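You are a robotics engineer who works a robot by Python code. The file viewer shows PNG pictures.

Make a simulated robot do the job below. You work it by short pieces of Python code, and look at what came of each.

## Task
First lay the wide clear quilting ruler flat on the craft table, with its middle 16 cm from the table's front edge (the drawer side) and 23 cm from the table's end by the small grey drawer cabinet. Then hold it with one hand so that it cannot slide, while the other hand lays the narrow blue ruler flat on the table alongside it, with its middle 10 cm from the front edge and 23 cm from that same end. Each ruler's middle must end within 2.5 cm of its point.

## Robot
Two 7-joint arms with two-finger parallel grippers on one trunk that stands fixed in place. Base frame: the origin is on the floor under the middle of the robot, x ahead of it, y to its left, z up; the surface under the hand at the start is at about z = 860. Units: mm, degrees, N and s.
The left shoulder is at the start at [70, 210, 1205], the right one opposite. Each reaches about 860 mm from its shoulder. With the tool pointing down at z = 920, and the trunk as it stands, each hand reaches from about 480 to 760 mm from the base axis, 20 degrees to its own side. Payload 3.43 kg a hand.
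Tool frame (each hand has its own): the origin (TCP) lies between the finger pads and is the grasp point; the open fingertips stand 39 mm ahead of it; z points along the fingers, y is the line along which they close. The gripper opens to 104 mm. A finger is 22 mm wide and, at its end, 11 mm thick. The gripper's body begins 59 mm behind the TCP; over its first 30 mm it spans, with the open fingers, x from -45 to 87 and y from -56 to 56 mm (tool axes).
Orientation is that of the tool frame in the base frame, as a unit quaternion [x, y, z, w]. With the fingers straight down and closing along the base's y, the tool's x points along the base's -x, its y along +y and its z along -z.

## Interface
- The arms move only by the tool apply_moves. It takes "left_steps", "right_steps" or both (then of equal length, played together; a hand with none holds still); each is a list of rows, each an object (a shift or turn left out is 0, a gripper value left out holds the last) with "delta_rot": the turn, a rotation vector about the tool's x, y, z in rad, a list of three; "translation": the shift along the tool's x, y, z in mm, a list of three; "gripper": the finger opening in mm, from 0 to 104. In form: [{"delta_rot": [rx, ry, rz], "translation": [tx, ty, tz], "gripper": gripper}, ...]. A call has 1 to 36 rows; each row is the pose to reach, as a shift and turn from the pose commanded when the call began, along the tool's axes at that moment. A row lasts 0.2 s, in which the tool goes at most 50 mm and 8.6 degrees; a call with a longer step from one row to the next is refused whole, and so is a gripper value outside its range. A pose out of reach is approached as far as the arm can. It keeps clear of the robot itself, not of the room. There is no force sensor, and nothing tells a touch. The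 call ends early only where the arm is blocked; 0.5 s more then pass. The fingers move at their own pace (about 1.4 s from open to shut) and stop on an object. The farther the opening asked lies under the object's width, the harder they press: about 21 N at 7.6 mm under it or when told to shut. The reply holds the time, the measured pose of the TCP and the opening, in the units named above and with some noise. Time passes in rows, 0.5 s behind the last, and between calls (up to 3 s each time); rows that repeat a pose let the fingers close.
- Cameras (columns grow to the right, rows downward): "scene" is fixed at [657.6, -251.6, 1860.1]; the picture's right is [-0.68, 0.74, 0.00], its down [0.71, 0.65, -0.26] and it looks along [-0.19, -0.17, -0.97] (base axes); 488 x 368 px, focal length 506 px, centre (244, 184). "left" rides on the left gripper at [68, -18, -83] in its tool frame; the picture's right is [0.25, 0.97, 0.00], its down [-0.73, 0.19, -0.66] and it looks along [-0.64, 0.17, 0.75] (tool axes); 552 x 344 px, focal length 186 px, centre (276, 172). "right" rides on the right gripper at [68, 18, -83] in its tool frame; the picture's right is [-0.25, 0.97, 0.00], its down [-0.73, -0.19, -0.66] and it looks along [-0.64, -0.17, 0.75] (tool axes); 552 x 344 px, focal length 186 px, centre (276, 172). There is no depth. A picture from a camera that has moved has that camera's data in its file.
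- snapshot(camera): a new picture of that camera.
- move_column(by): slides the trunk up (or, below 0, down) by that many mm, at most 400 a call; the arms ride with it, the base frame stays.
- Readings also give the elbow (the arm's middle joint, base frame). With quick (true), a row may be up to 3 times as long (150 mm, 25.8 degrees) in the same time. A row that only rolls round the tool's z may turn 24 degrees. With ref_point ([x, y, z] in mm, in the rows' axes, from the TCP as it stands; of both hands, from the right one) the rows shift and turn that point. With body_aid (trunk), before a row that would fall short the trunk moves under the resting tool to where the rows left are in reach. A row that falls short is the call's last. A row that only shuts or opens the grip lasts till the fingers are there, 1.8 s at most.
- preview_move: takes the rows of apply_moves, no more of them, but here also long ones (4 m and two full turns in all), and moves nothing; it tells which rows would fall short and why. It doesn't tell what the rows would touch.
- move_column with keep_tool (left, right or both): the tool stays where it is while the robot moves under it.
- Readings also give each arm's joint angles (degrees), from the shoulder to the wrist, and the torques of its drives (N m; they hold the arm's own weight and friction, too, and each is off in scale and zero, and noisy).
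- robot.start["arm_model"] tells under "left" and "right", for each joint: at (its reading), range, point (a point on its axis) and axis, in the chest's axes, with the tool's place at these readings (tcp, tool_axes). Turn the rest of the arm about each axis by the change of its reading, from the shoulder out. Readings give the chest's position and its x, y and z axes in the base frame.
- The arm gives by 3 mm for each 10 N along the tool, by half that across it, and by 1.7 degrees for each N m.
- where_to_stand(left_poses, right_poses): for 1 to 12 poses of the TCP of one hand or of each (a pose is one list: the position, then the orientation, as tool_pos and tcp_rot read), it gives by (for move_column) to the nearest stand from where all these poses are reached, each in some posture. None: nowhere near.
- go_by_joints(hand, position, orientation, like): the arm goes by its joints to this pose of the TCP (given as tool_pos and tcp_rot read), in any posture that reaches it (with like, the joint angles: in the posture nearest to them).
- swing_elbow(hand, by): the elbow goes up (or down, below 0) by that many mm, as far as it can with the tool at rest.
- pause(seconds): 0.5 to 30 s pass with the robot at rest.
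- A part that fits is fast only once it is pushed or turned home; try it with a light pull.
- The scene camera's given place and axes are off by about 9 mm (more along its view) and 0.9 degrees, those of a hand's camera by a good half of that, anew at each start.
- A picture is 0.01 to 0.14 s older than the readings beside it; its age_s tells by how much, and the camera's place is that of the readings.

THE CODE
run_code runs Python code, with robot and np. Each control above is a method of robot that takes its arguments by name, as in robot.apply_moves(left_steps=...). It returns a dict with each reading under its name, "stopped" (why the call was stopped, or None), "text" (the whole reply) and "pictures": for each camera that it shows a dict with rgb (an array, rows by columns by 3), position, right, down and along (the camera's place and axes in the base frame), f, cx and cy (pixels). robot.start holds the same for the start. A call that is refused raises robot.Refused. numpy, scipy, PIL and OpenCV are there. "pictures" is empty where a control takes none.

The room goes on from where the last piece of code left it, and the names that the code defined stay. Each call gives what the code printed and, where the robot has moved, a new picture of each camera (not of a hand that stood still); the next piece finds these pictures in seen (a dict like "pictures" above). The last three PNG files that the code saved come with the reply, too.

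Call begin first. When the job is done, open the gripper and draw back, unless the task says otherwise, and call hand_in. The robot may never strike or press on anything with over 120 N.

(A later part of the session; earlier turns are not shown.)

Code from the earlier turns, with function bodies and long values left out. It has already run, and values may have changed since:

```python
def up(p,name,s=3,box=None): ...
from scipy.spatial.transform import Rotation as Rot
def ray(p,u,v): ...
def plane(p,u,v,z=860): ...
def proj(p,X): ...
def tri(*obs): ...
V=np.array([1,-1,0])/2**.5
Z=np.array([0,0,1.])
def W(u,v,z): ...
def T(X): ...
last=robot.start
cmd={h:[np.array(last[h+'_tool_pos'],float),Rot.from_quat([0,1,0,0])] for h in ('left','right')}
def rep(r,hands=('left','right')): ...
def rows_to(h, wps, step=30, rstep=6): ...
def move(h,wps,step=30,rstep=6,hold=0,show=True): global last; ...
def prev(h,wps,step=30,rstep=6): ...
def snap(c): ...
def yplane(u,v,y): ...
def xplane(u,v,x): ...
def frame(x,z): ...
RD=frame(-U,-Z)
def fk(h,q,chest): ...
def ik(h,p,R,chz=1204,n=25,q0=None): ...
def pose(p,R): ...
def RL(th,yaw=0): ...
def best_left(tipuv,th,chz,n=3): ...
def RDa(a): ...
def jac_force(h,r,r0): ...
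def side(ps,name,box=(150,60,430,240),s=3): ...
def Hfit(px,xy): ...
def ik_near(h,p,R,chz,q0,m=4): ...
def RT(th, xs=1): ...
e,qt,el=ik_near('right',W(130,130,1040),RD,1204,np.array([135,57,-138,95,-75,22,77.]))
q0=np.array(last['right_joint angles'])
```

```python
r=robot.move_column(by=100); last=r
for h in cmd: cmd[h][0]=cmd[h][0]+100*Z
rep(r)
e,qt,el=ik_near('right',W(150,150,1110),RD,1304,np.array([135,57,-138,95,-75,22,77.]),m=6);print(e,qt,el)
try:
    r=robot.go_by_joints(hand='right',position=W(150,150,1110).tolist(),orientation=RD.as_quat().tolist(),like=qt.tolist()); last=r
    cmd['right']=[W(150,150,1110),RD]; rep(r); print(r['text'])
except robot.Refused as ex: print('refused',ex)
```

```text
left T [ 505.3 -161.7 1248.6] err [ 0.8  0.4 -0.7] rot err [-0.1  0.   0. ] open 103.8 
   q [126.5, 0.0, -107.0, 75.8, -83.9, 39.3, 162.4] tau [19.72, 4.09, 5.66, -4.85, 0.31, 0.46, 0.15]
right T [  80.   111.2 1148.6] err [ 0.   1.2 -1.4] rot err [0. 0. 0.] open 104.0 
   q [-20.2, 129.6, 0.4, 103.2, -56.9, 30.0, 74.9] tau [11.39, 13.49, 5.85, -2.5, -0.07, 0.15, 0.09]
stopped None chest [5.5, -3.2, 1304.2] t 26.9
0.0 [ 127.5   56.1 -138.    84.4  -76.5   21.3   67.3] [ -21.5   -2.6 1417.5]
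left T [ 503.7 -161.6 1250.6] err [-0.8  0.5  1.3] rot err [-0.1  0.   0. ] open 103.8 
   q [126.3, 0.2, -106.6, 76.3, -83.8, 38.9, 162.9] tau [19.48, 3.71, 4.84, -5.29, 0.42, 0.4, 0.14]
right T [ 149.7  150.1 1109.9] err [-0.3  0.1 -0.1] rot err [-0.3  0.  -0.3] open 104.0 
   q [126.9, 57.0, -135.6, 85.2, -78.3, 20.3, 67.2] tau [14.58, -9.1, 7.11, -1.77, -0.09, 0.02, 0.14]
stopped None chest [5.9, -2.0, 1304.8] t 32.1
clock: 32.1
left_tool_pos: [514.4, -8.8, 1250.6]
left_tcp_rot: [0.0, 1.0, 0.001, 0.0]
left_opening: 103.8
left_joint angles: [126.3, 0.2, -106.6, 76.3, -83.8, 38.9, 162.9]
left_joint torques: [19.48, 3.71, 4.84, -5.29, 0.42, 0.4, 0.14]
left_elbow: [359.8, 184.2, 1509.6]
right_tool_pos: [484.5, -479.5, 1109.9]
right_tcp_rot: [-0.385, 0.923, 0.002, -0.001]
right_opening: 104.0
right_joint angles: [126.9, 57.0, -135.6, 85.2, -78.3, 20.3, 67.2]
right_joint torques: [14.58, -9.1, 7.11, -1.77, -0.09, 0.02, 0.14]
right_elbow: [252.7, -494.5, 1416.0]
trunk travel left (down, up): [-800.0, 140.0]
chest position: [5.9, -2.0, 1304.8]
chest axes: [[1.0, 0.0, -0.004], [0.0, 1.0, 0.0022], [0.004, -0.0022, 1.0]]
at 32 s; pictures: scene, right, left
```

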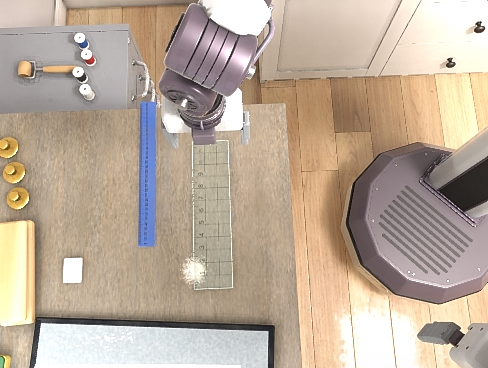

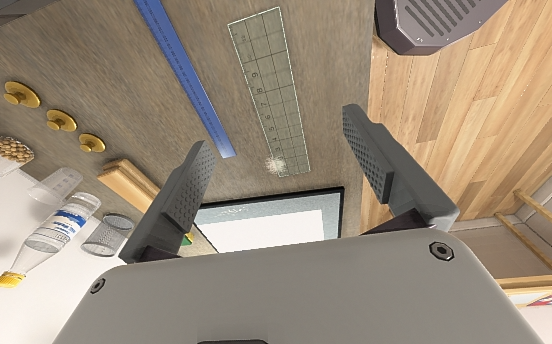

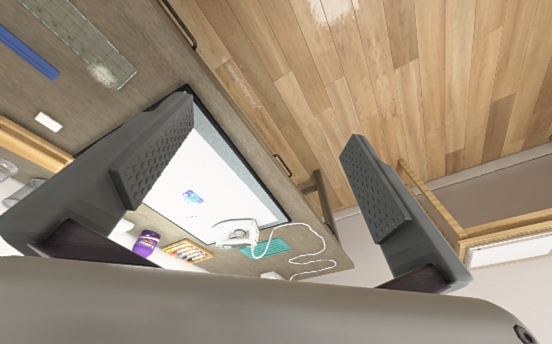

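```python
for chz in (1150,1130):
  for th in (54,56):
    print(chz,th,*best_left((346,144),th,chz,n=1))
RH=RL(56,-5)
gL=32; tipz=20+0.18*gL
def Lp(u,v,z): return W(u,v,z)-RH.apply([-10,0,tipz])
e,qh,el=ik_near('left',Lp(346,146,864),RH,1135,np.array([74,-19,-82,47,-29,-22,-100.]),m=2);print('hold',e,qh,el)
pre=Lp(370,60,1110)
e,qt,el=ik_near('left',pre,RH,1304,qh);print('pre',e,qt,el)
q0=np.array(last['left_joint angles'])
for s in np.linspace(0,1,7):
    a=fk('left',q0+(qt-q0)*s,np.array([5,-2.5,1304]))
    print(round(s,2),'tcp',T(a[0]),'z',a[1].apply([0,0,1]),'elbow',T(a[2][3]),'wrist',T(a[2][5]))
```

```text
1150 54 8.6 [ 75.  -19.9 -89.   50.8 -28.5 -27.4 -88.8  -1.4]
1150 56 0.1 [  68.9  -20.   -78.    47.9  -26.6  -27.3 -106.2   -5. ]
1130 54 3.7 [ 75.9 -20.  -84.5  49.5 -31.4 -25.3 -93.   -4.3]
1130 56 0.5 [ 75.6 -19.9 -86.7  50.7 -28.2 -27.  -91.3  -2.6]
hold 0.0 [ 73.  -19.2 -82.4  50.4 -28.4 -26.3 -98.2] [ 463.1 -306.1 1044.1]
pre 0.0 [ 77.4  -3.9 -74.5  83.9 -47.5 -39.1 -80.3] [ 551.5 -347.7 1235.4]
0.0 tcp [ 503.8 -166.7 1250.1] z [ 0. -0. -1.] elbow [ 531.  -404.  1507.6] wrist [ 503.6 -167.3 1449.6]
0.17 tcp [ 484.3 -120.  1203.2] z [ 0.1 -0.1 -1. ] elbow [ 544.8 -383.4 1466.5] wrist [ 485.5 -147.1 1400.9]
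0.33 tcp [ 454.1  -74.7 1167.1] z [ 0.2 -0.2 -1. ] elbow [ 554.5 -367.1 1422.6] wrist [ 464.1 -133.3 1357.5]
0.5 tcp [ 420.   -33.8 1144.2] z [ 0.2 -0.4 -0.9] elbow [ 560.2 -355.2 1376.7] wrist [ 441.4 -124.8 1320.4]
0.67 tcp [ 390.3    0.8 1134. ] z [ 0.3 -0.5 -0.8] elbow [ 561.6 -348.1 1329.7] wrist [ 419.6 -120.5 1289.7]
0.83 tcp [ 372.6   27.4 1132.5] z [ 0.4 -0.6 -0.7] elbow [ 558.7 -345.6 1282.3] wrist [ 400.5 -119.3 1264.8]
1.0 tcp [ 371.4   44.3 1132.7] z [ 0.5 -0.6 -0.6] elbow [ 551.5 -347.7 1235.4] wrist [ 385.7 -120.4 1244.4]
at 32 s; pictures: none, as the robot has not moved
```

```python
r=move('left',[(None,None,gL)],show=False)
r=robot.go_by_joints(hand='left',position=pre.tolist(),orientation=RH.as_quat().tolist(),like=qt.tolist()); last=r
cmd['left']=[pre,RH]; rep(r)
r=robot.move_column(by=-160); last=r
for h in cmd: cmd[h][0]=cmd[h][0]-160*Z
rep(r)
print(prev('left',[(Lp(346,146,900),None,None),(Lp(346,146,860),None,None)])['text'])
```

```text
left T [ 372.6   44.3 1132.7] err [ 1.2 -0.   0. ] rot err [-0.1 -0.2 -0. ] open 32.0 
   q [78.4, -3.1, -75.2, 85.6, -48.1, -38.9, -78.4] tau [20.09, -2.63, 8.46, 0.7, 2.28, 0.13, 0.14]
right T [ 150.   150.1 1109.8] err [ 0.   0.1 -0.2] rot err [-0.3  0.1 -0.3] open 104.0 
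   q [127.6, 56.7, -136.0, 85.3, -78.4, 20.6, 67.3] tau [14.39, -8.64, 7.07, -1.61, 0.08, 0.08, 0.07]
stopped None chest [7.0, -3.0, 1301.9] t 39.2
left T [370.1  43.7 972.7] err [-1.3 -0.6  0. ] rot err [-0.3 -0.1 -0. ] open 32.0 
   q [77.6, -3.2, -74.8, 85.5, -47.8, -39.3, -79.3] tau [19.66, -2.22, 8.34, 0.65, 2.26, 0.36, 0.05]
right T [150.9 149.9 950.2] err [ 0.9 -0.1  0.2] rot err [-0.3  0.1 -0.3] open 104.0 
   q [127.1, 56.7, -136.2, 85.0, -78.0, 20.5, 67.2] tau [14.51, -8.45, 7.21, -1.92, 0.11, 0.05, 0.13]
stopped None chest [3.6, -2.2, 1145.9] t 41.9
every row is in reach
at 42 s; pictures: scene, right, left
```

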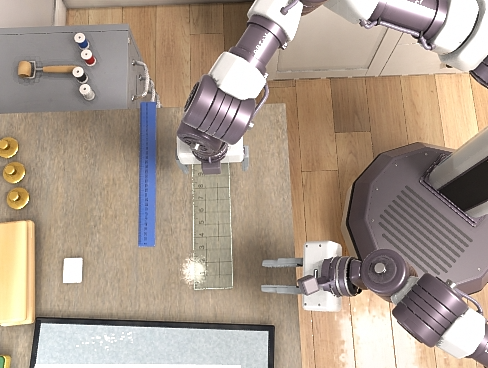

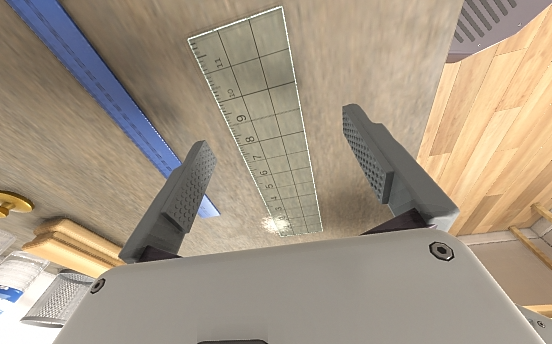

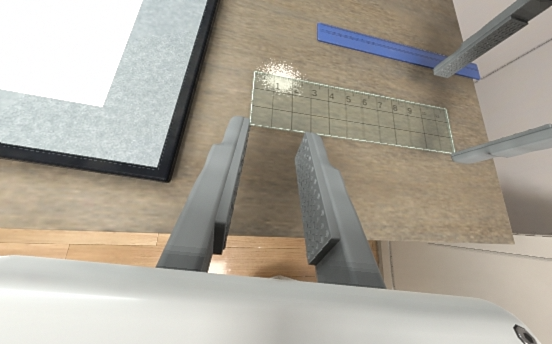

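```python
rl0=move('left',[(Lp(346,146,900),None,None),(Lp(346,146,884),None,None)],step=20,hold=2)
B1=snap('left'); A8=snap('right'); up(B1,'l.png'); up(A8,'r.png',s=6,box=(250,140,470,270))
```

```text
left T [346.9 130.3 905.4] err [-0.5 -0.  -1.3] rot err [-0.1 -0.1 -0.1] open 32.0 
   q [74.9, -18.0, -83.4, 53.5, -29.8, -26.7, -94.7] tau [19.93, -3.12, 6.96, 1.78, 2.22, 0.39, 0.11]
stopped None chest [4.4, -3.4, 1147.4] t 43.9
at 44 s; pictures: scene, left, l.png, r.png
```

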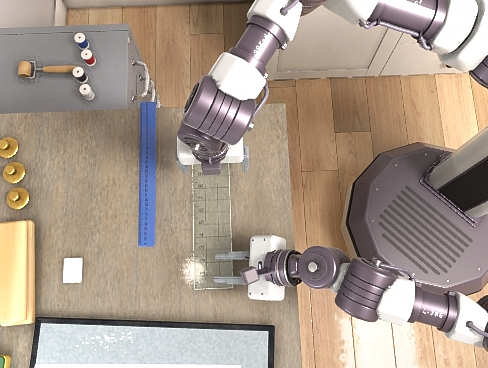

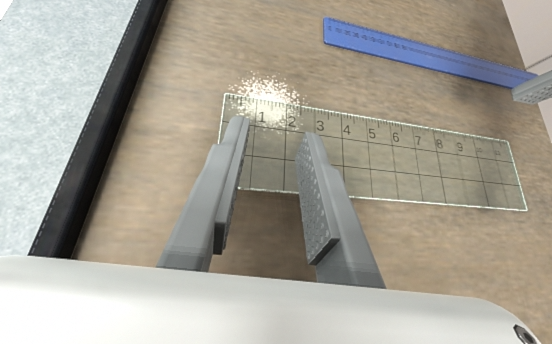

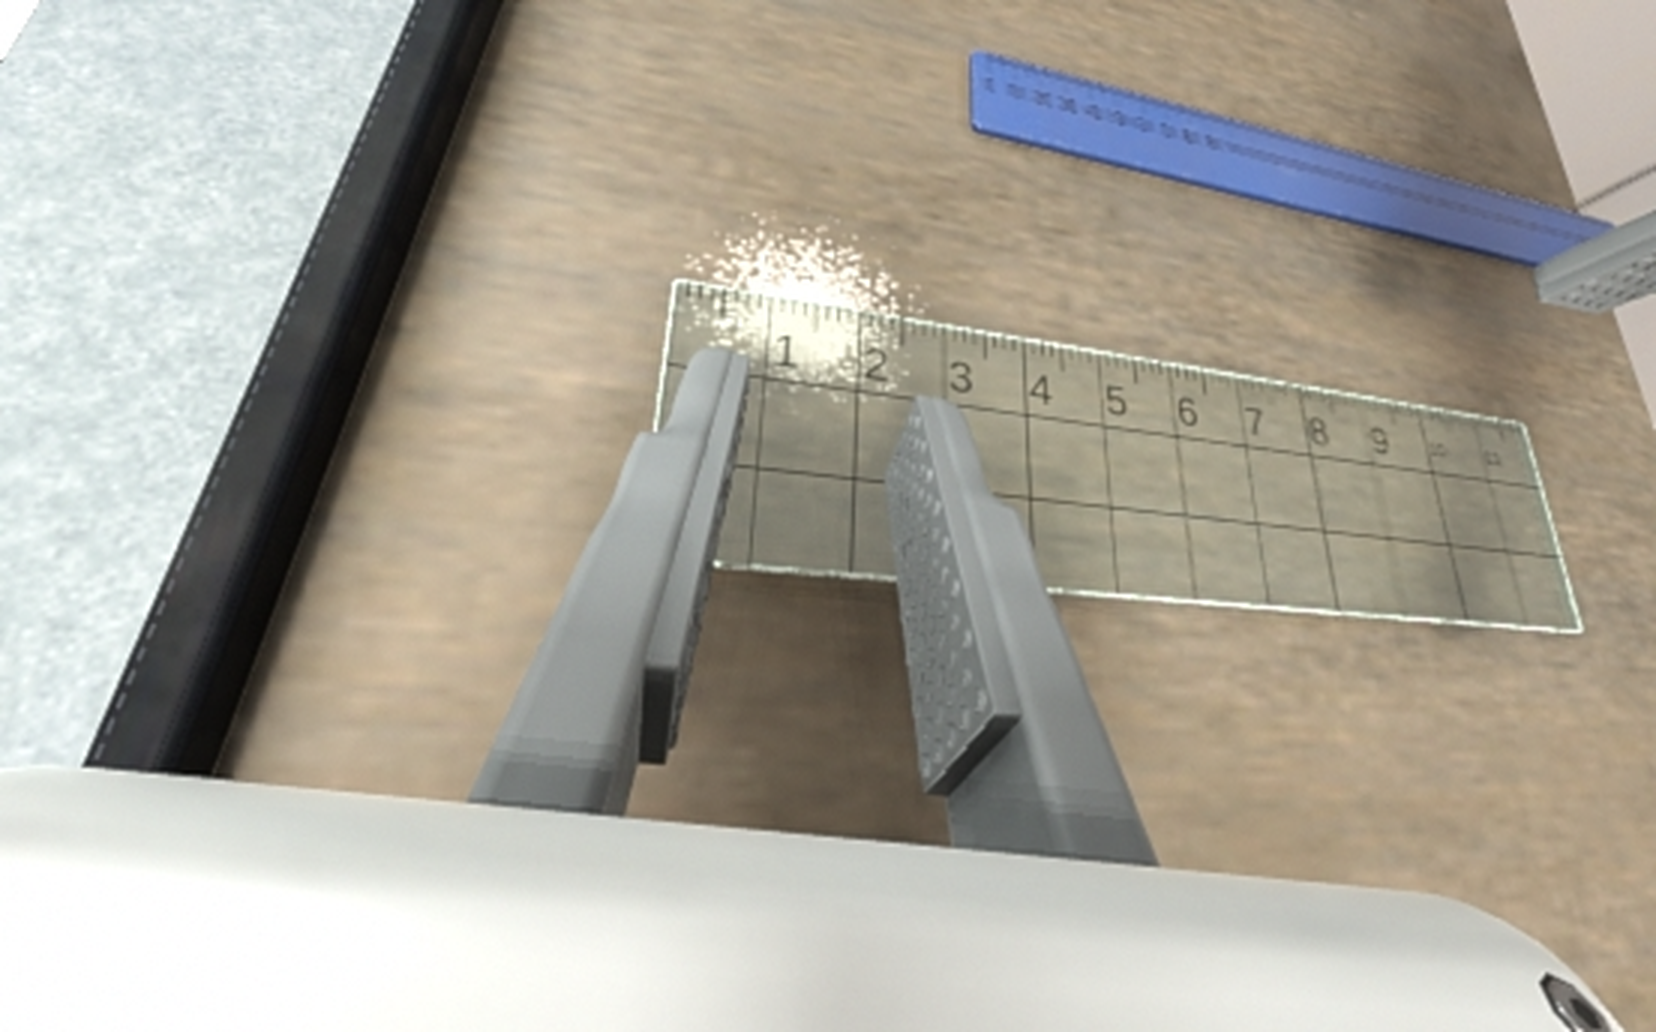

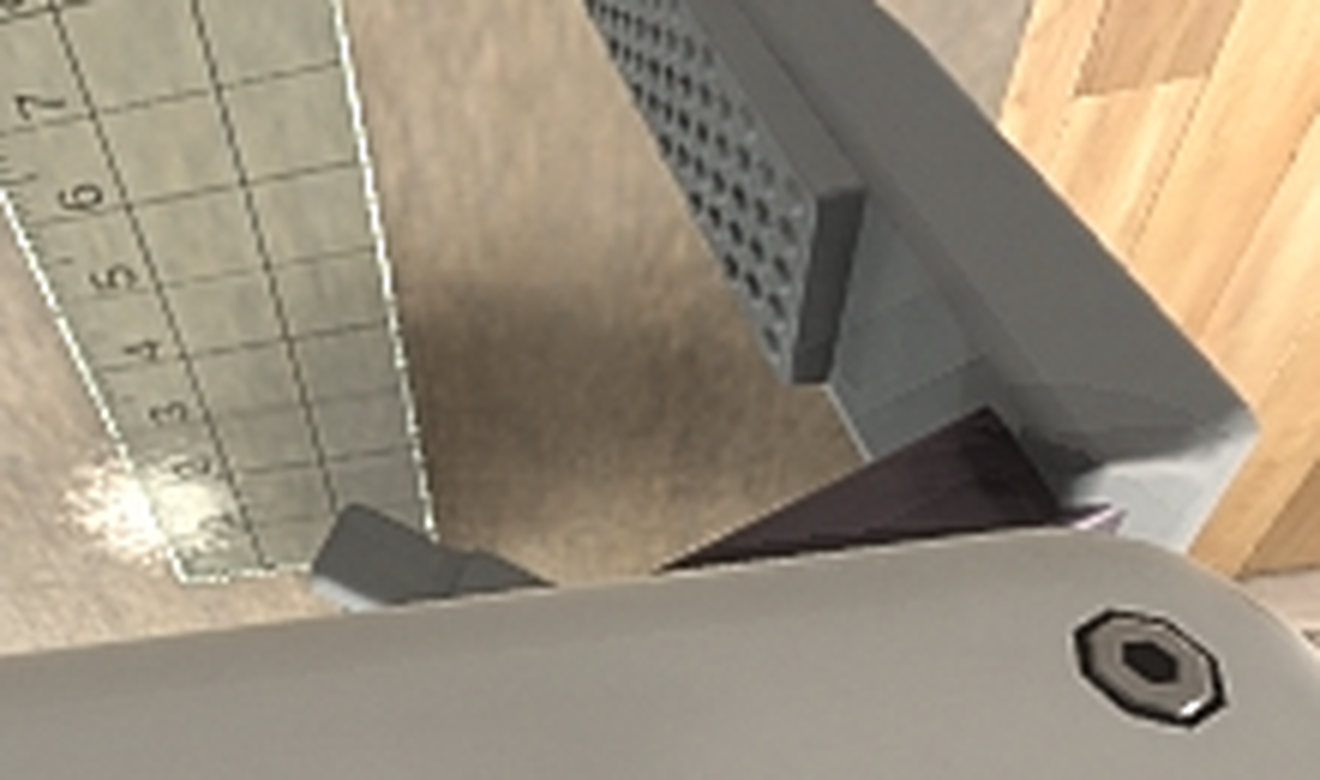

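```python
print(prev('left',[(Lp(343,149,875),None,None),(Lp(343,149,858),None,None)],step=5)['text'])
rl0=move('left',[(Lp(343,149,873),None,None)],step=6,hold=2)
for z in (870,868,866,864,862,861,860,859,858):
    r=move('left',[(Lp(343,149,z),None,None)],hold=1,show=False)
    e=T(r['left_tool_pos'])-T(cmd['left'][0]); F=jac_force('left',r,rl0)
    print(z,e,F,r['left_joint torques'],np.degrees((RH.inv()*Rot.from_quat(r['left_tcp_rot'])).as_rotvec()),r['stopped'])
    if F[2]>12 or e[2]>3.5: break
zhold=z
B2=snap('left'); up(B2,'l.png')
```

```text
every row is in reach
left T [343.7 133.  896. ] err [-0.7 -0.3  0.3] rot err [-0.1 -0.2 -0. ] open 32.0 
   q [74.0, -19.0, -84.4, 51.4, -28.3, -25.8, -95.6] tau [19.75, -3.38, 6.13, 1.79, 2.45, 0.43, 0.1]
stopped None chest [4.4, -3.5, 1147.4] t 44.8
870 [-0.2  0.1  1.1] [ 0.4  1.3 -1.5] [20.52, -4.29, 7.02, 1.37, 2.24, 0.56, 0.05] [-0.1 -0.1 -0.1] None
868 [0.4 1.6 1.7] [ 0.9 -3.   0.7] [20.08, -4.66, 6.55, 1.11, 2.41, 0.5, 0.12] [-0.1 -0.1 -0.1] None
866 [-0.7  0.9 -0.5] [ 1.1 -3.2  0.6] [20.43, -4.9, 6.18, 1.16, 2.45, 0.61, 0.15] [-0.1 -0.1 -0.1] None
864 [-0.4 -0.8  1.1] [ 1.1 -3.7  1.3] [19.72, -4.6, 6.61, 1.18, 2.44, 0.58, 0.14] [-0.1 -0.1 -0.1] None
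862 [-0.4 -0.7  2.7] [ 1.5 -5.   5.9] [17.71, -4.54, 5.17, 0.29, 1.49, 0.59, 0.11] [-0.2  0.  -0.1] None
861 [-0.4 -0.8  3.6] [ 1.7 -2.2  6.7] [16.47, -4.13, 4.76, 0.82, 1.07, 0.61, 0.08] [-0.3  0.2  0. ] None
at 49 s; pictures: scene, left, l.png
```

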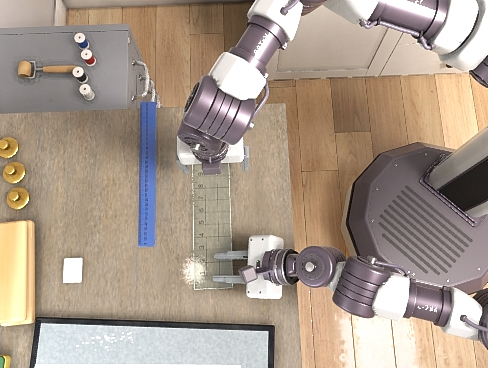

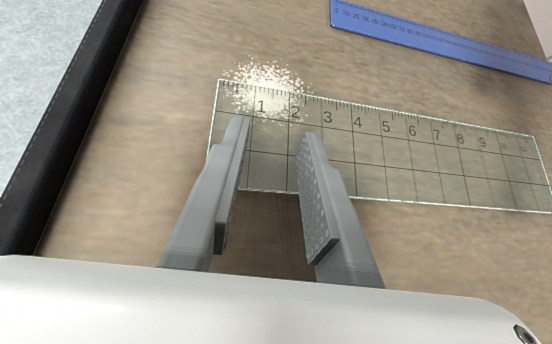

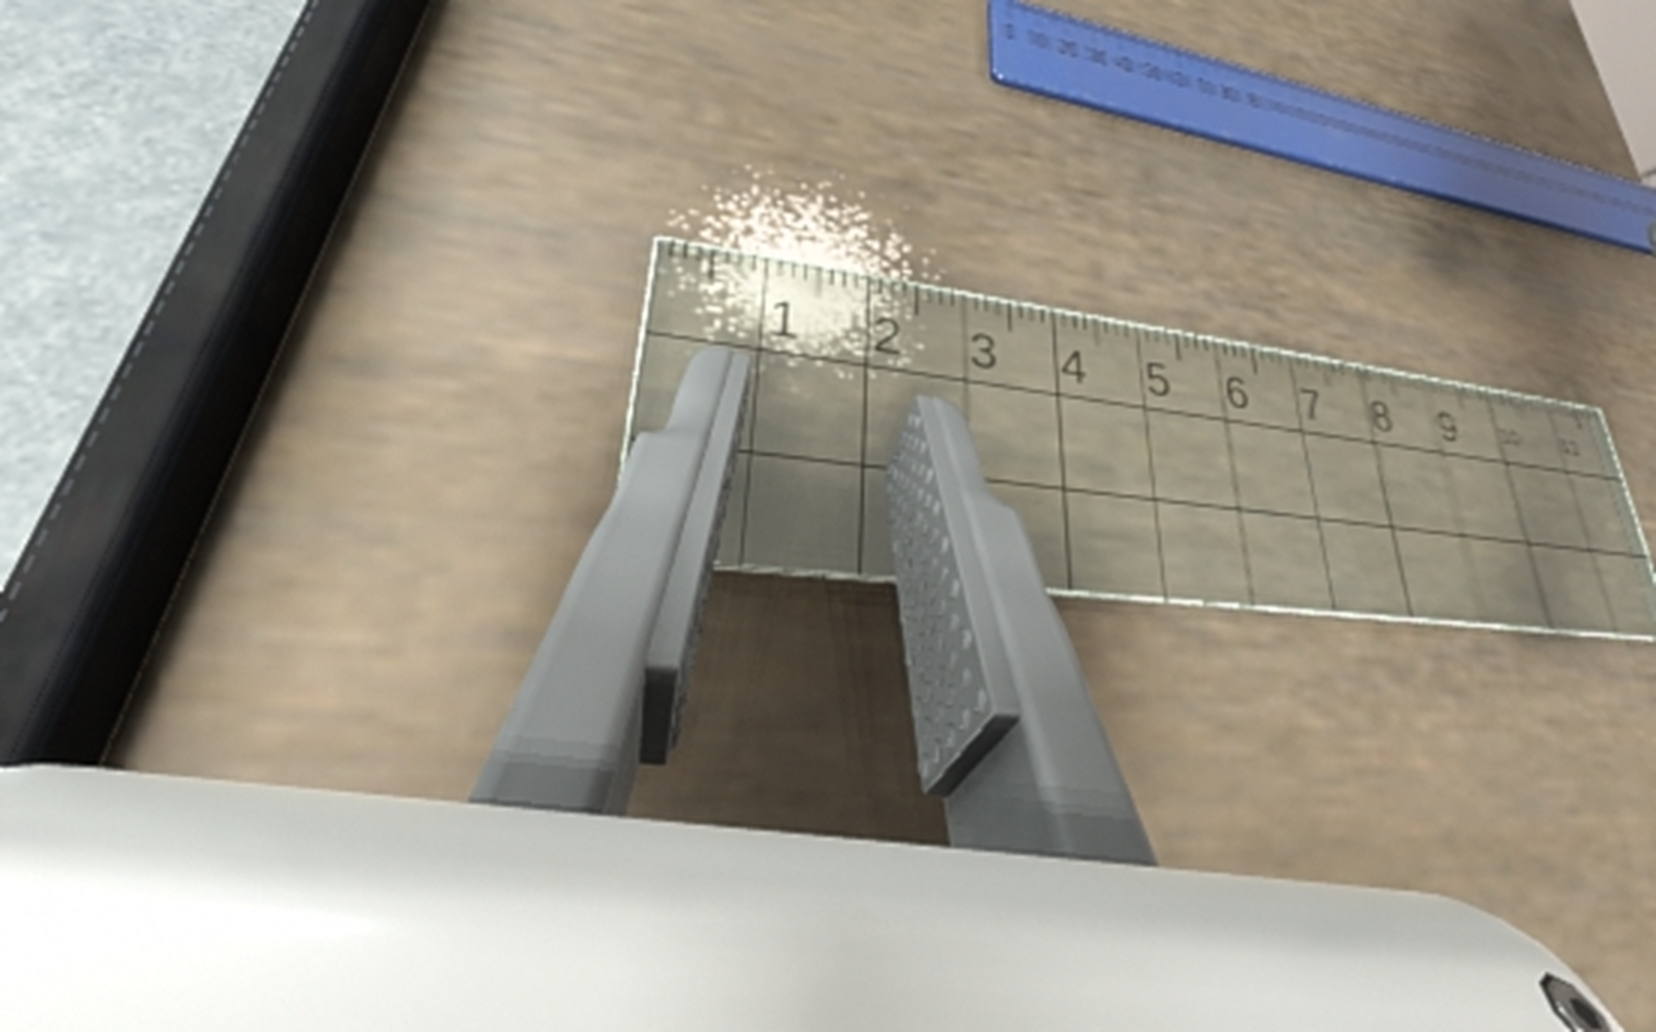

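```python
for z in (860,859,858):
    r=move('left',[(Lp(343,149,z),None,None)],hold=1,show=False)
    e=T(r['left_tool_pos'])-T(cmd['left'][0]); F=jac_force('left',r,rl0)
    print(z,e,F,r['left_joint torques'],np.degrees((RH.inv()*Rot.from_quat(r['left_tcp_rot'])).as_rotvec()),r['stopped'])
    if F[2]>12: break
zhold=z
def lhold(r): print('  left hold: err',T(r['left_tool_pos'])-T(cmd['left'][0]),'F',jac_force('left',r,rl0))
for xs in (1,-1):
    RG=RT(20,xs)
    # lower tip corner is on the robot's side
    Rp=lambda u,v,z: W(u,v,z)-RG.apply([-10*xs,0,39])
    print(xs,T(Rp(142,325,861)),prev('right',[(W(130,220,970),RD,None),(Rp(142,325,910),RG,None),(Rp(142,325,860),None,None),(Rp(142,262,860),None,None),(Rp(142,262,910),None,None),(W(105,245,930),RD,None),(W(105,245,884),RD,None)],step=40,rstep=20)['text'])
```

```text
860 [-0.4 -0.8  4.6] [ 1.6 -6.3 10.4] [15.51, -3.8, 3.76, -0.22, 0.78, 0.59, 0.11] [-0.3  0.3  0.1] None
859 [-0.5  0.4  3.8] [ 1.9 -5.8 11.6] [14.52, -3.85, 3.69, -0.12, 0.48, 0.5, 0.14] [-0.1  0.6 -0.1] None
858 [-0.5  0.3  4.7] [ 2.  -3.9 12.1] [14.04, -3.68, 2.9, 0.05, 0.12, 0.59, 0.09] [-0.2  0.5  0. ] None
1 [142.  321.1 901.1] every row is in reach
-1 [142.  321.1 901.1] every row is in reach
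at 50 s; pictures: scene
```

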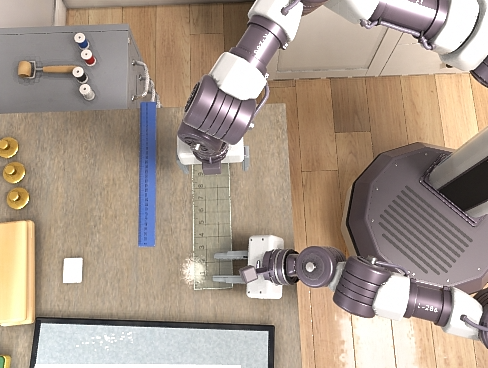

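```python
RG=RT(20,1)
def Rp(u,v,z): return W(u,v,z)-RG.apply([-10,0,39])
r=move('right',[(W(130,220,970),RD,None),(Rp(142,323,905),RG,None)],step=25,rstep=6,hold=1); lhold(r)
rr0=move('right',[(Rp(142,323,875),None,None)],step=12,hold=2); lhold(rr0)
A9=snap('right'); up(A9,'r.png')
```

```text
right T [142.2 318.8 944.9] err [ 0.2 -0.3 -0.2] rot err [-0.   0.1  0. ] open 104.0 
   q [110.8, 48.8, -129.1, 47.1, -66.7, 11.6, -44.6] tau [18.07, -5.96, 4.92, -2.49, 0.5, -0.11, 0.07]
stopped None chest [3.3, -3.2, 1143.3] t 54.7
  left hold: err [-0.8  0.5  4.7] F [ 1.  -2.1 11.9]
right T [142.4 318.6 914.3] err [ 0.4 -0.4 -0.8] rot err [-0.2  0.   0.1] open 104.0 
   q [107.1, 49.7, -127.9, 48.1, -63.6, 10.2, -43.3] tau [18.0, -5.48, 4.45, -2.57, 0.69, -0.08, 0.04]
stopped None chest [3.3, -3.3, 1143.3] t 56.0
  left hold: err [-0.8  0.6  4.7] F [ 1.1  1.  10.3]
at 56 s; pictures: scene, right, r.png
```

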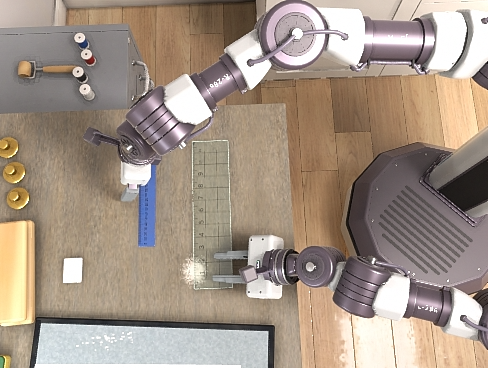

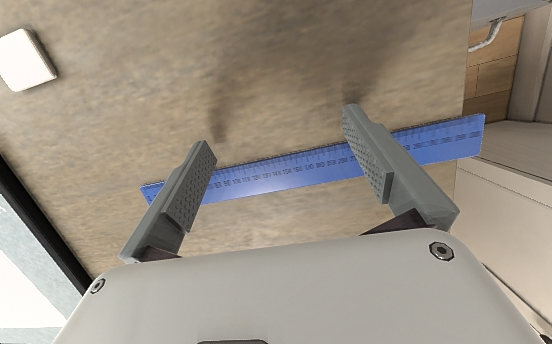

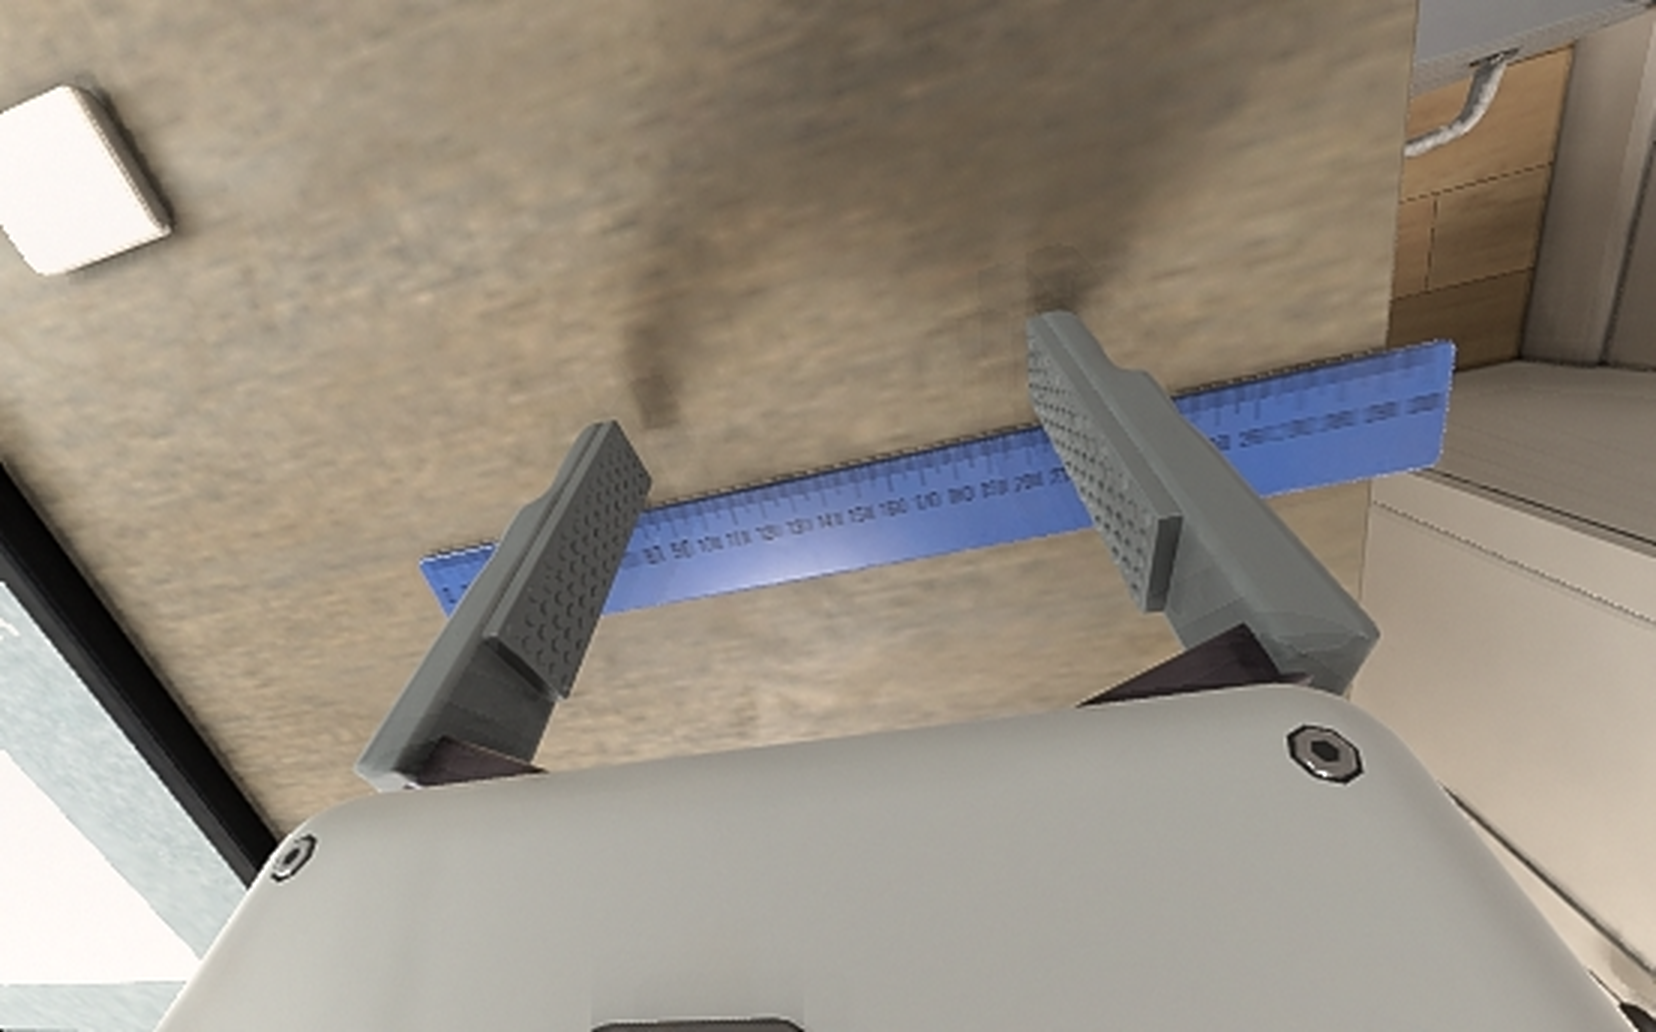

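```python
for q in ((419,558),(1452,342),(1440,464),(606,615),(651,482),(1030,398)):
    print(q,T(plane(A9,q[0]/3,q[1]/3,862.5 if q[0] not in (651,1030) else 874.5)))
for z in (867,864,862.5,861,860,859,858):
    r=move('right',[(Rp(142,323,z),None,None)],hold=1,show=False)
    e=T(r['right_tool_pos'])-T(cmd['right'][0]); F=jac_force('right',r,rr0)
    print(z,e,F,r['right_joint torques'])
    if e[2]>1.4 and F[2]>2: break
zd=z
A10=snap('right'); up(A10,'r.png',s=5,box=(130,80,500,230))
```

```text
(419, 558) [287.1 312.2 862.5]
(1452, 342) [ -9.1 310.8 862.5]
(1440, 464) [-10.2 279.  862.5]
(606, 615) [232.2 279.4 862.5]
(651, 482) [194.4 322.8 874.5]
(1030, 398) [ 92.4 322.7 874.5]
867 [-0.  -1.  -1.6] [ 0.7  0.3 -1.4] [18.58, -4.38, 5.26, -2.18, 0.67, -0.29, 0.1]
864 [ 0.7 -0.1  1.2] [ 0.4 -0.2 -0.6] [18.2, -4.53, 5.41, -2.19, 0.71, -0.34, 0.13]
862.5 [-0.6 -0.8  0.7] [ 1.2 -0.3 -0.4] [18.18, -3.95, 4.58, -2.57, 0.7, -0.12, 0.03]
861 [-0.2 -1.4 -0.5] [ 0.5  0.4 -0.7] [18.32, -4.79, 4.61, -2.27, 0.67, -0.1, 0.03]
860 [ 0.9 -1.4  0.4] [ 1.1  0.8 -2.1] [18.91, -4.23, 4.93, -2.24, 0.59, -0.22, 0.08]
859 [ 1.2 -1.3  1.2] [ 0.4 -0.9  2. ] [16.93, -4.57, 4.58, -2.41, 0.64, -0.18, 0.15]
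858 [ 1.2 -1.3  2.2] [ 1.4 -1.5  2.9] [16.51, -3.51, 4.22, -2.65, 0.61, -0.19, 0.06]
at 60 s; pictures: scene, right, r.png
```

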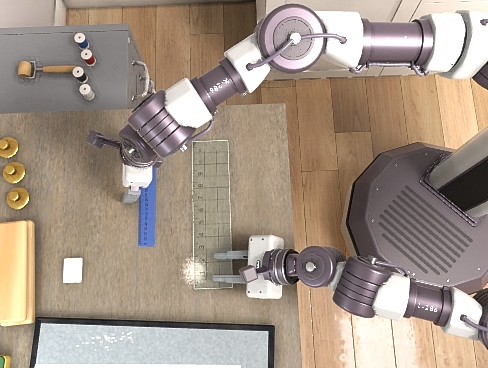

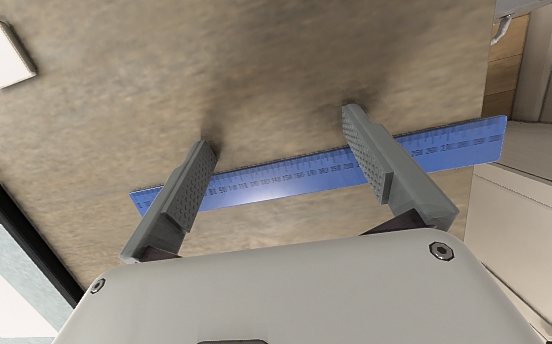

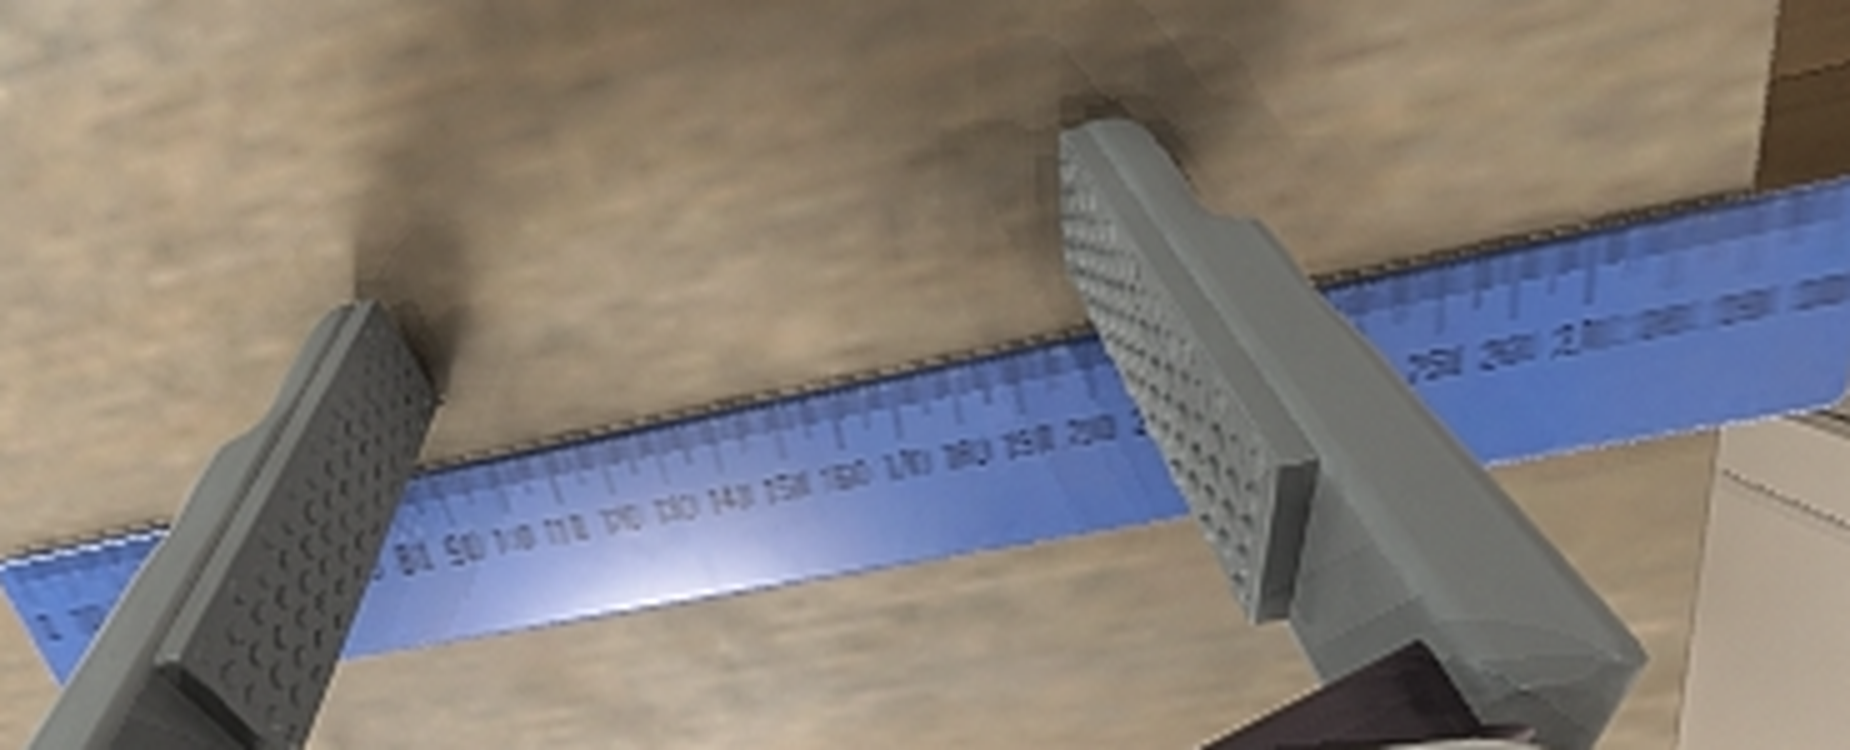

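```python
r=move('right',[(Rp(142,322,859.3),None,None),(Rp(142,295,859.3),None,None)],step=5,hold=1); lhold(r); print(jac_force('right',r,rr0))
A11=snap('right'); up(A11,'r.png',s=5,box=(130,80,520,230))
```

```text
right T [142.  290.4 901.7] err [ 0.  -0.6  2.3] rot err [-0.1  0.1  0.1] open 104.0 
   q [108.4, 55.3, -125.1, 61.8, -64.5, 2.4, -37.1] tau [16.06, -4.33, 5.6, -0.66, -0.01, 0.09, 0.0]
stopped None chest [3.1, -3.3, 1143.3] t 62.0
  left hold: err [-0.5  0.9  5.2] F [ 0.6 -2.4 12.1]
[0.2 3.3 1.8]
at 62 s; pictures: scene, right, r.png
```

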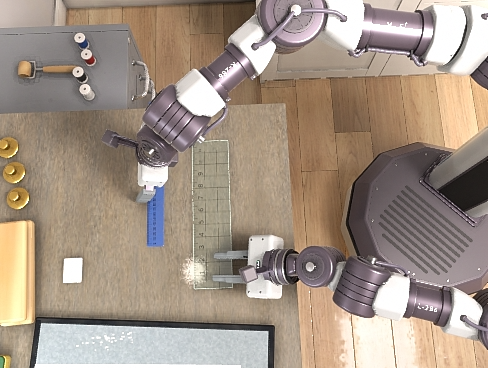

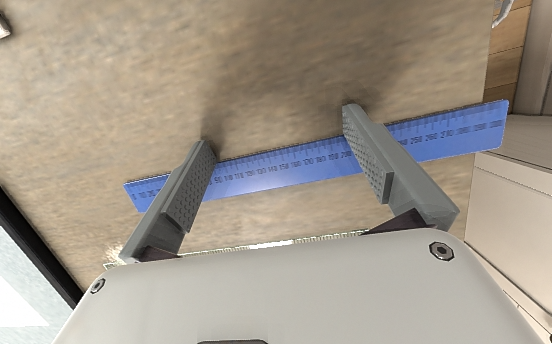

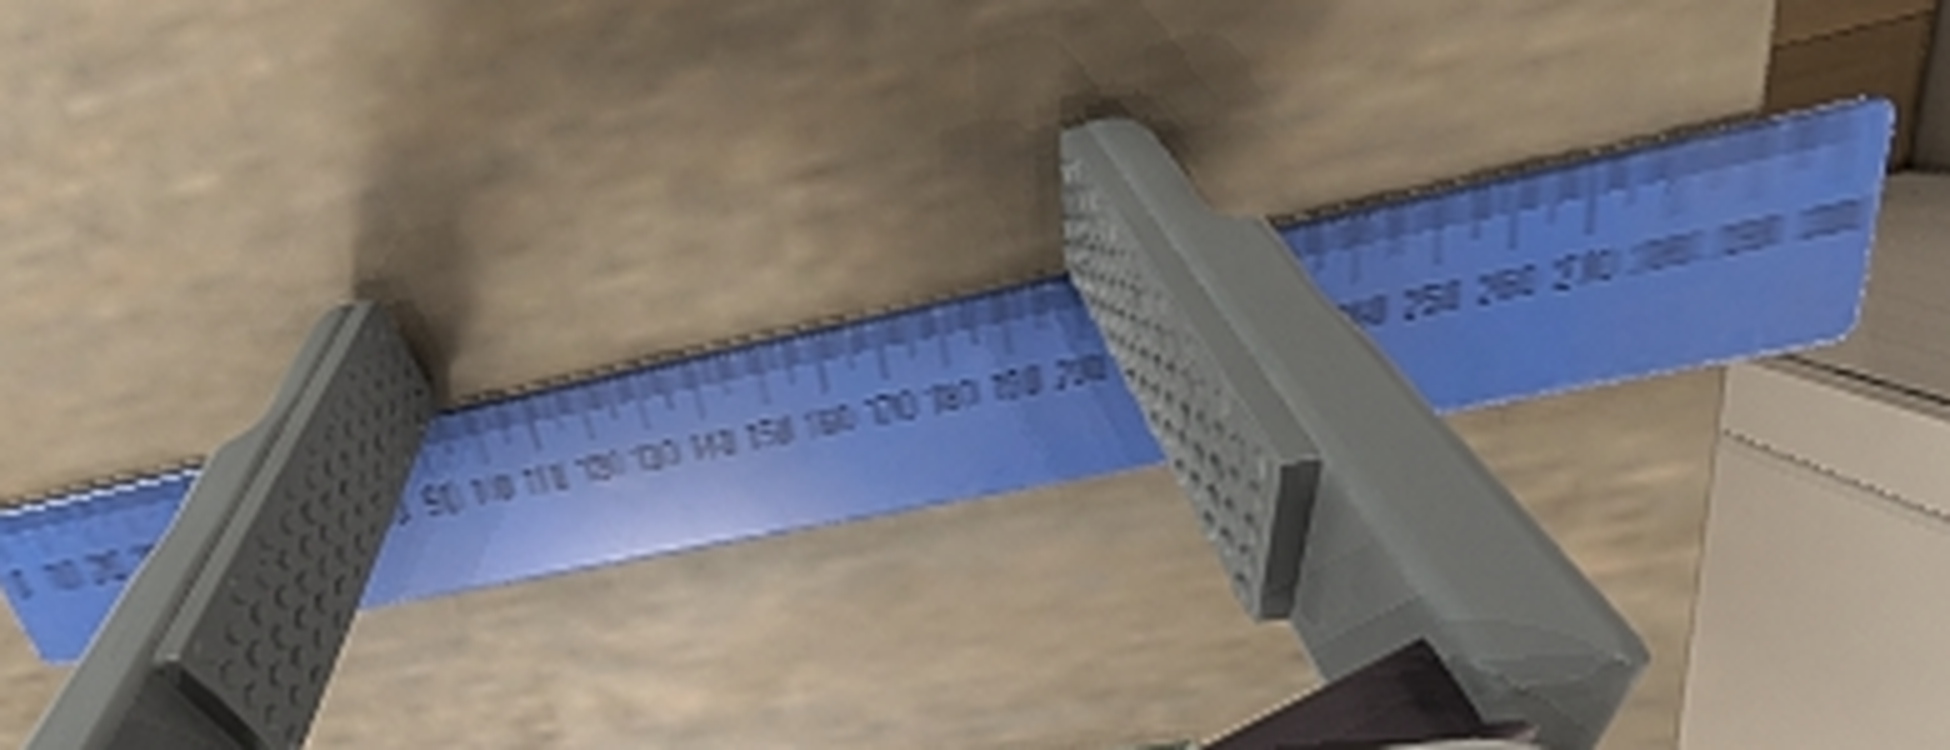

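```python
r=move('right',[(Rp(142,263,859.6),None,None)],step=5,hold=1); lhold(r)
r=move('right',[(Rp(142,268,866),None,None),(Rp(142,268,900),None,None)],step=10,show=False)
r=move('right',[(W(110,246,935),RD,44)],step=25,rstep=6,hold=1); lhold(r)
rr0=move('right',[(W(110,246,905),None,None)],step=10,hold=2); lhold(rr0)
A12=snap('right'); up(A12,'r.png'); B3=snap('left'); up(B3,'l.png',s=2)
```

```text
right T [141.7 259.3 901.7] err [-0.3  0.3  2. ] rot err [-0.1  0.1  0.1] open 103.5 
   q [110.7, 59.5, -123.5, 73.5, -67.3, -3.0, -31.4] tau [14.46, -5.04, 6.41, -0.3, -0.19, 0.45, 0.17]
stopped None chest [3.0, -3.4, 1143.3] t 63.8
  left hold: err [-0.5  0.9  5.2] F [ 0.1  1.6 10.1]
right T [109.9 245.5 934.9] err [-0.1 -0.5 -0.1] rot err [ 0.  -0.1 -0.2] open 44.0 
   q [110.2, 48.2, -131.7, 41.3, -82.2, 28.3, 35.0] tau [18.19, -5.69, 4.43, -2.27, -0.03, 0.14, 0.12]
stopped None chest [2.4, -3.5, 1145.4] t 70.4
  left hold: err [-0.5  1.   5.2] F [ 0.8  0.5 10.8]
right T [109.1 247.  905.1] err [-0.9  1.   0.1] rot err [ 0.  -0.1 -0.2] open 44.0 
   q [106.6, 49.7, -129.2, 43.2, -79.1, 26.3, 37.2] tau [17.19, -5.23, 4.14, -2.37, 0.12, 0.14, 0.1]
stopped None chest [2.4, -3.5, 1145.4] t 71.6
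  left hold: err [-0.5  1.   5.2] F [ 1.  -0.6 10.9]
at 72 s; pictures: scene, right, r.png, l.png
```

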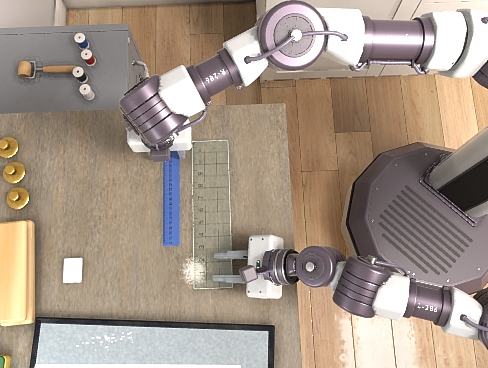

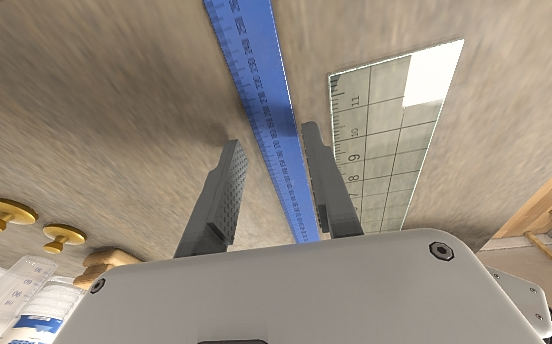

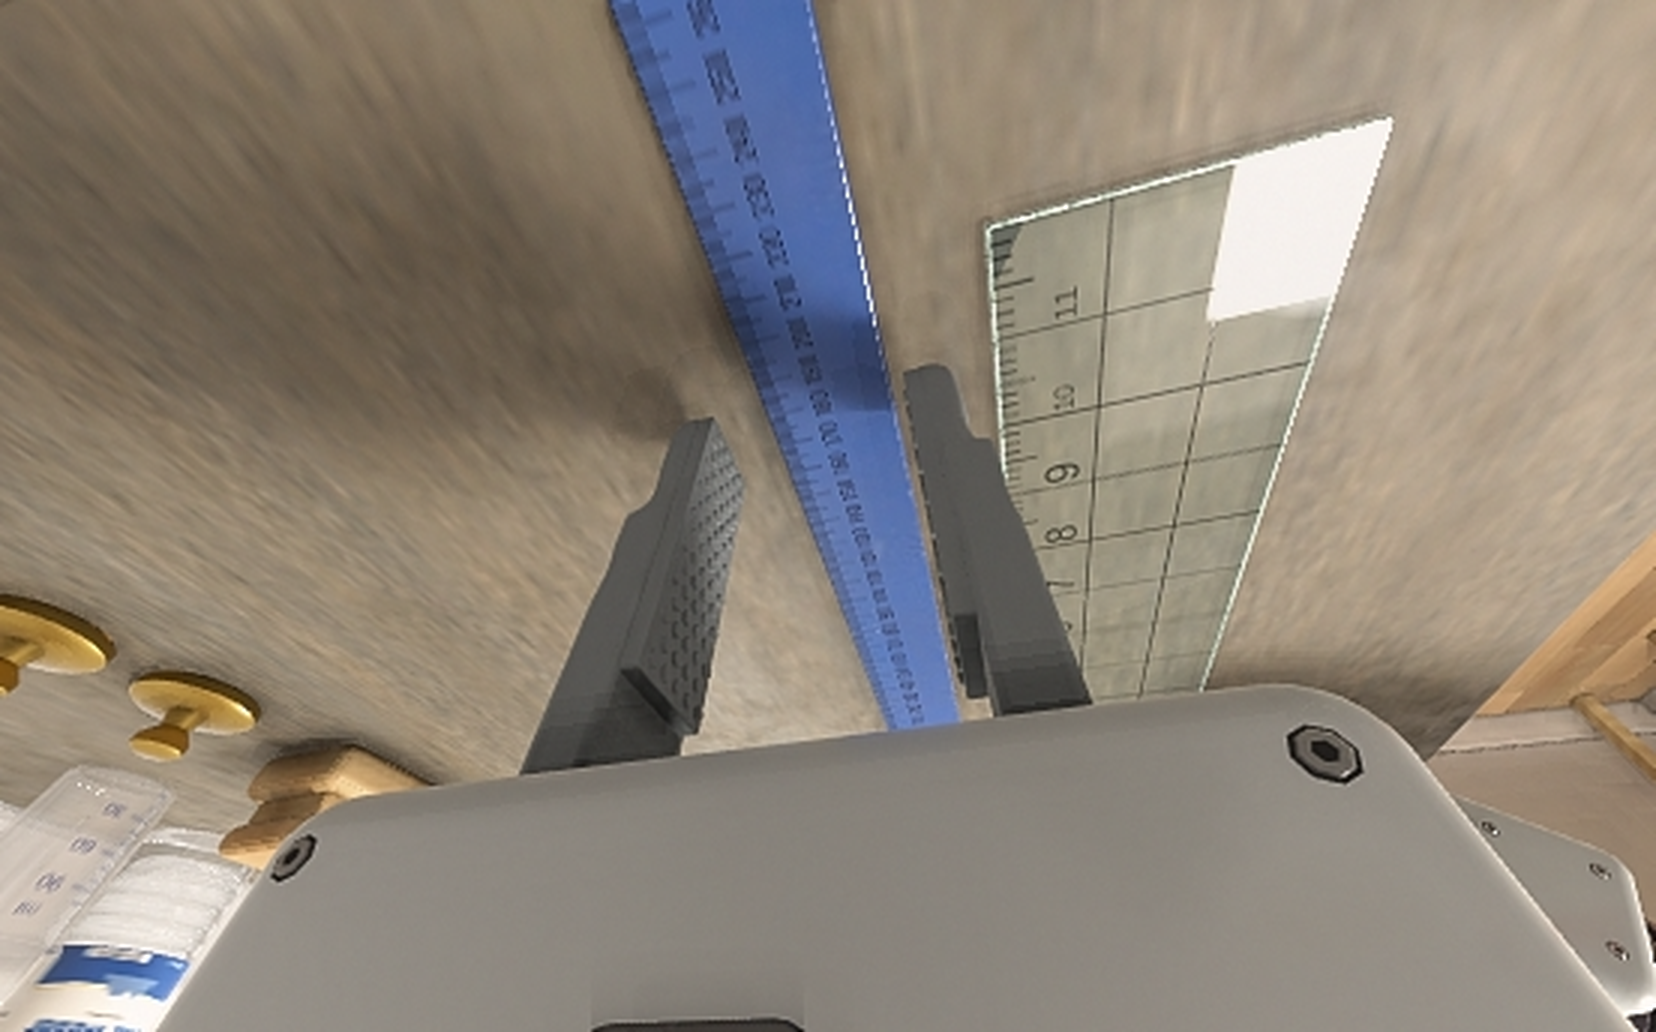

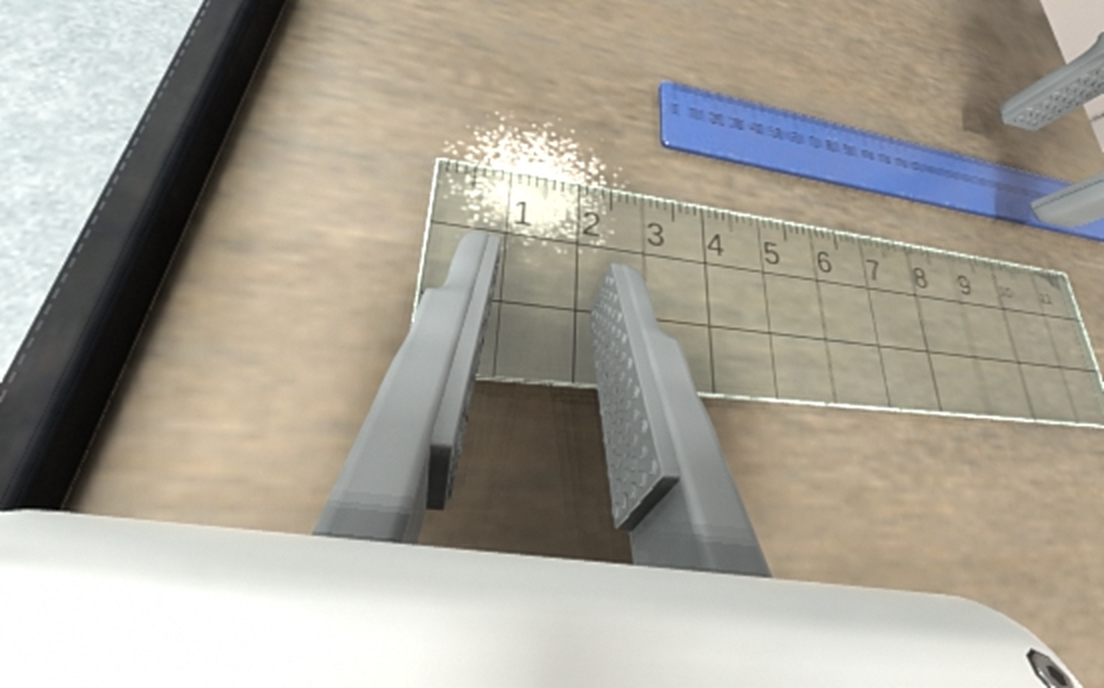

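```python
for q in ((610,0),(760,420),(888,728),(812,0),(888,380),(958,722),(988,228),(1391,119)):
    print(q,T(plane(A12,q[0]/3,q[1]/3,861.5)))
for q in ((711,418),(744,482),(904,373),(909,440)):
    print('tip',T(plane(A12,q[0]/3,q[1]/3,905.1-28.5)))
```

```text
(610, 0) [ 29.3 262.1 861.5]
(760, 420) [111.2 264.3 861.5]
(888, 728) [275.8 261.  861.5]
(812, 0) [ 37.6 229.9 861.5]
(888, 380) [108.2 230.2 861.5]
(958, 722) [278.2 230.2 861.5]
(988, 228) [ 79.7 204.1 861.5]
(1391, 119) [ 79.5 131.4 861.5]
tip [ 99.5 270.5 876.6]
tip [118.7 269.6 876.6]
tip [ 99.4 226.3 876.6]
tip [116.6 227.9 876.6]
at 72 s; pictures: none, as the robot has not moved
```

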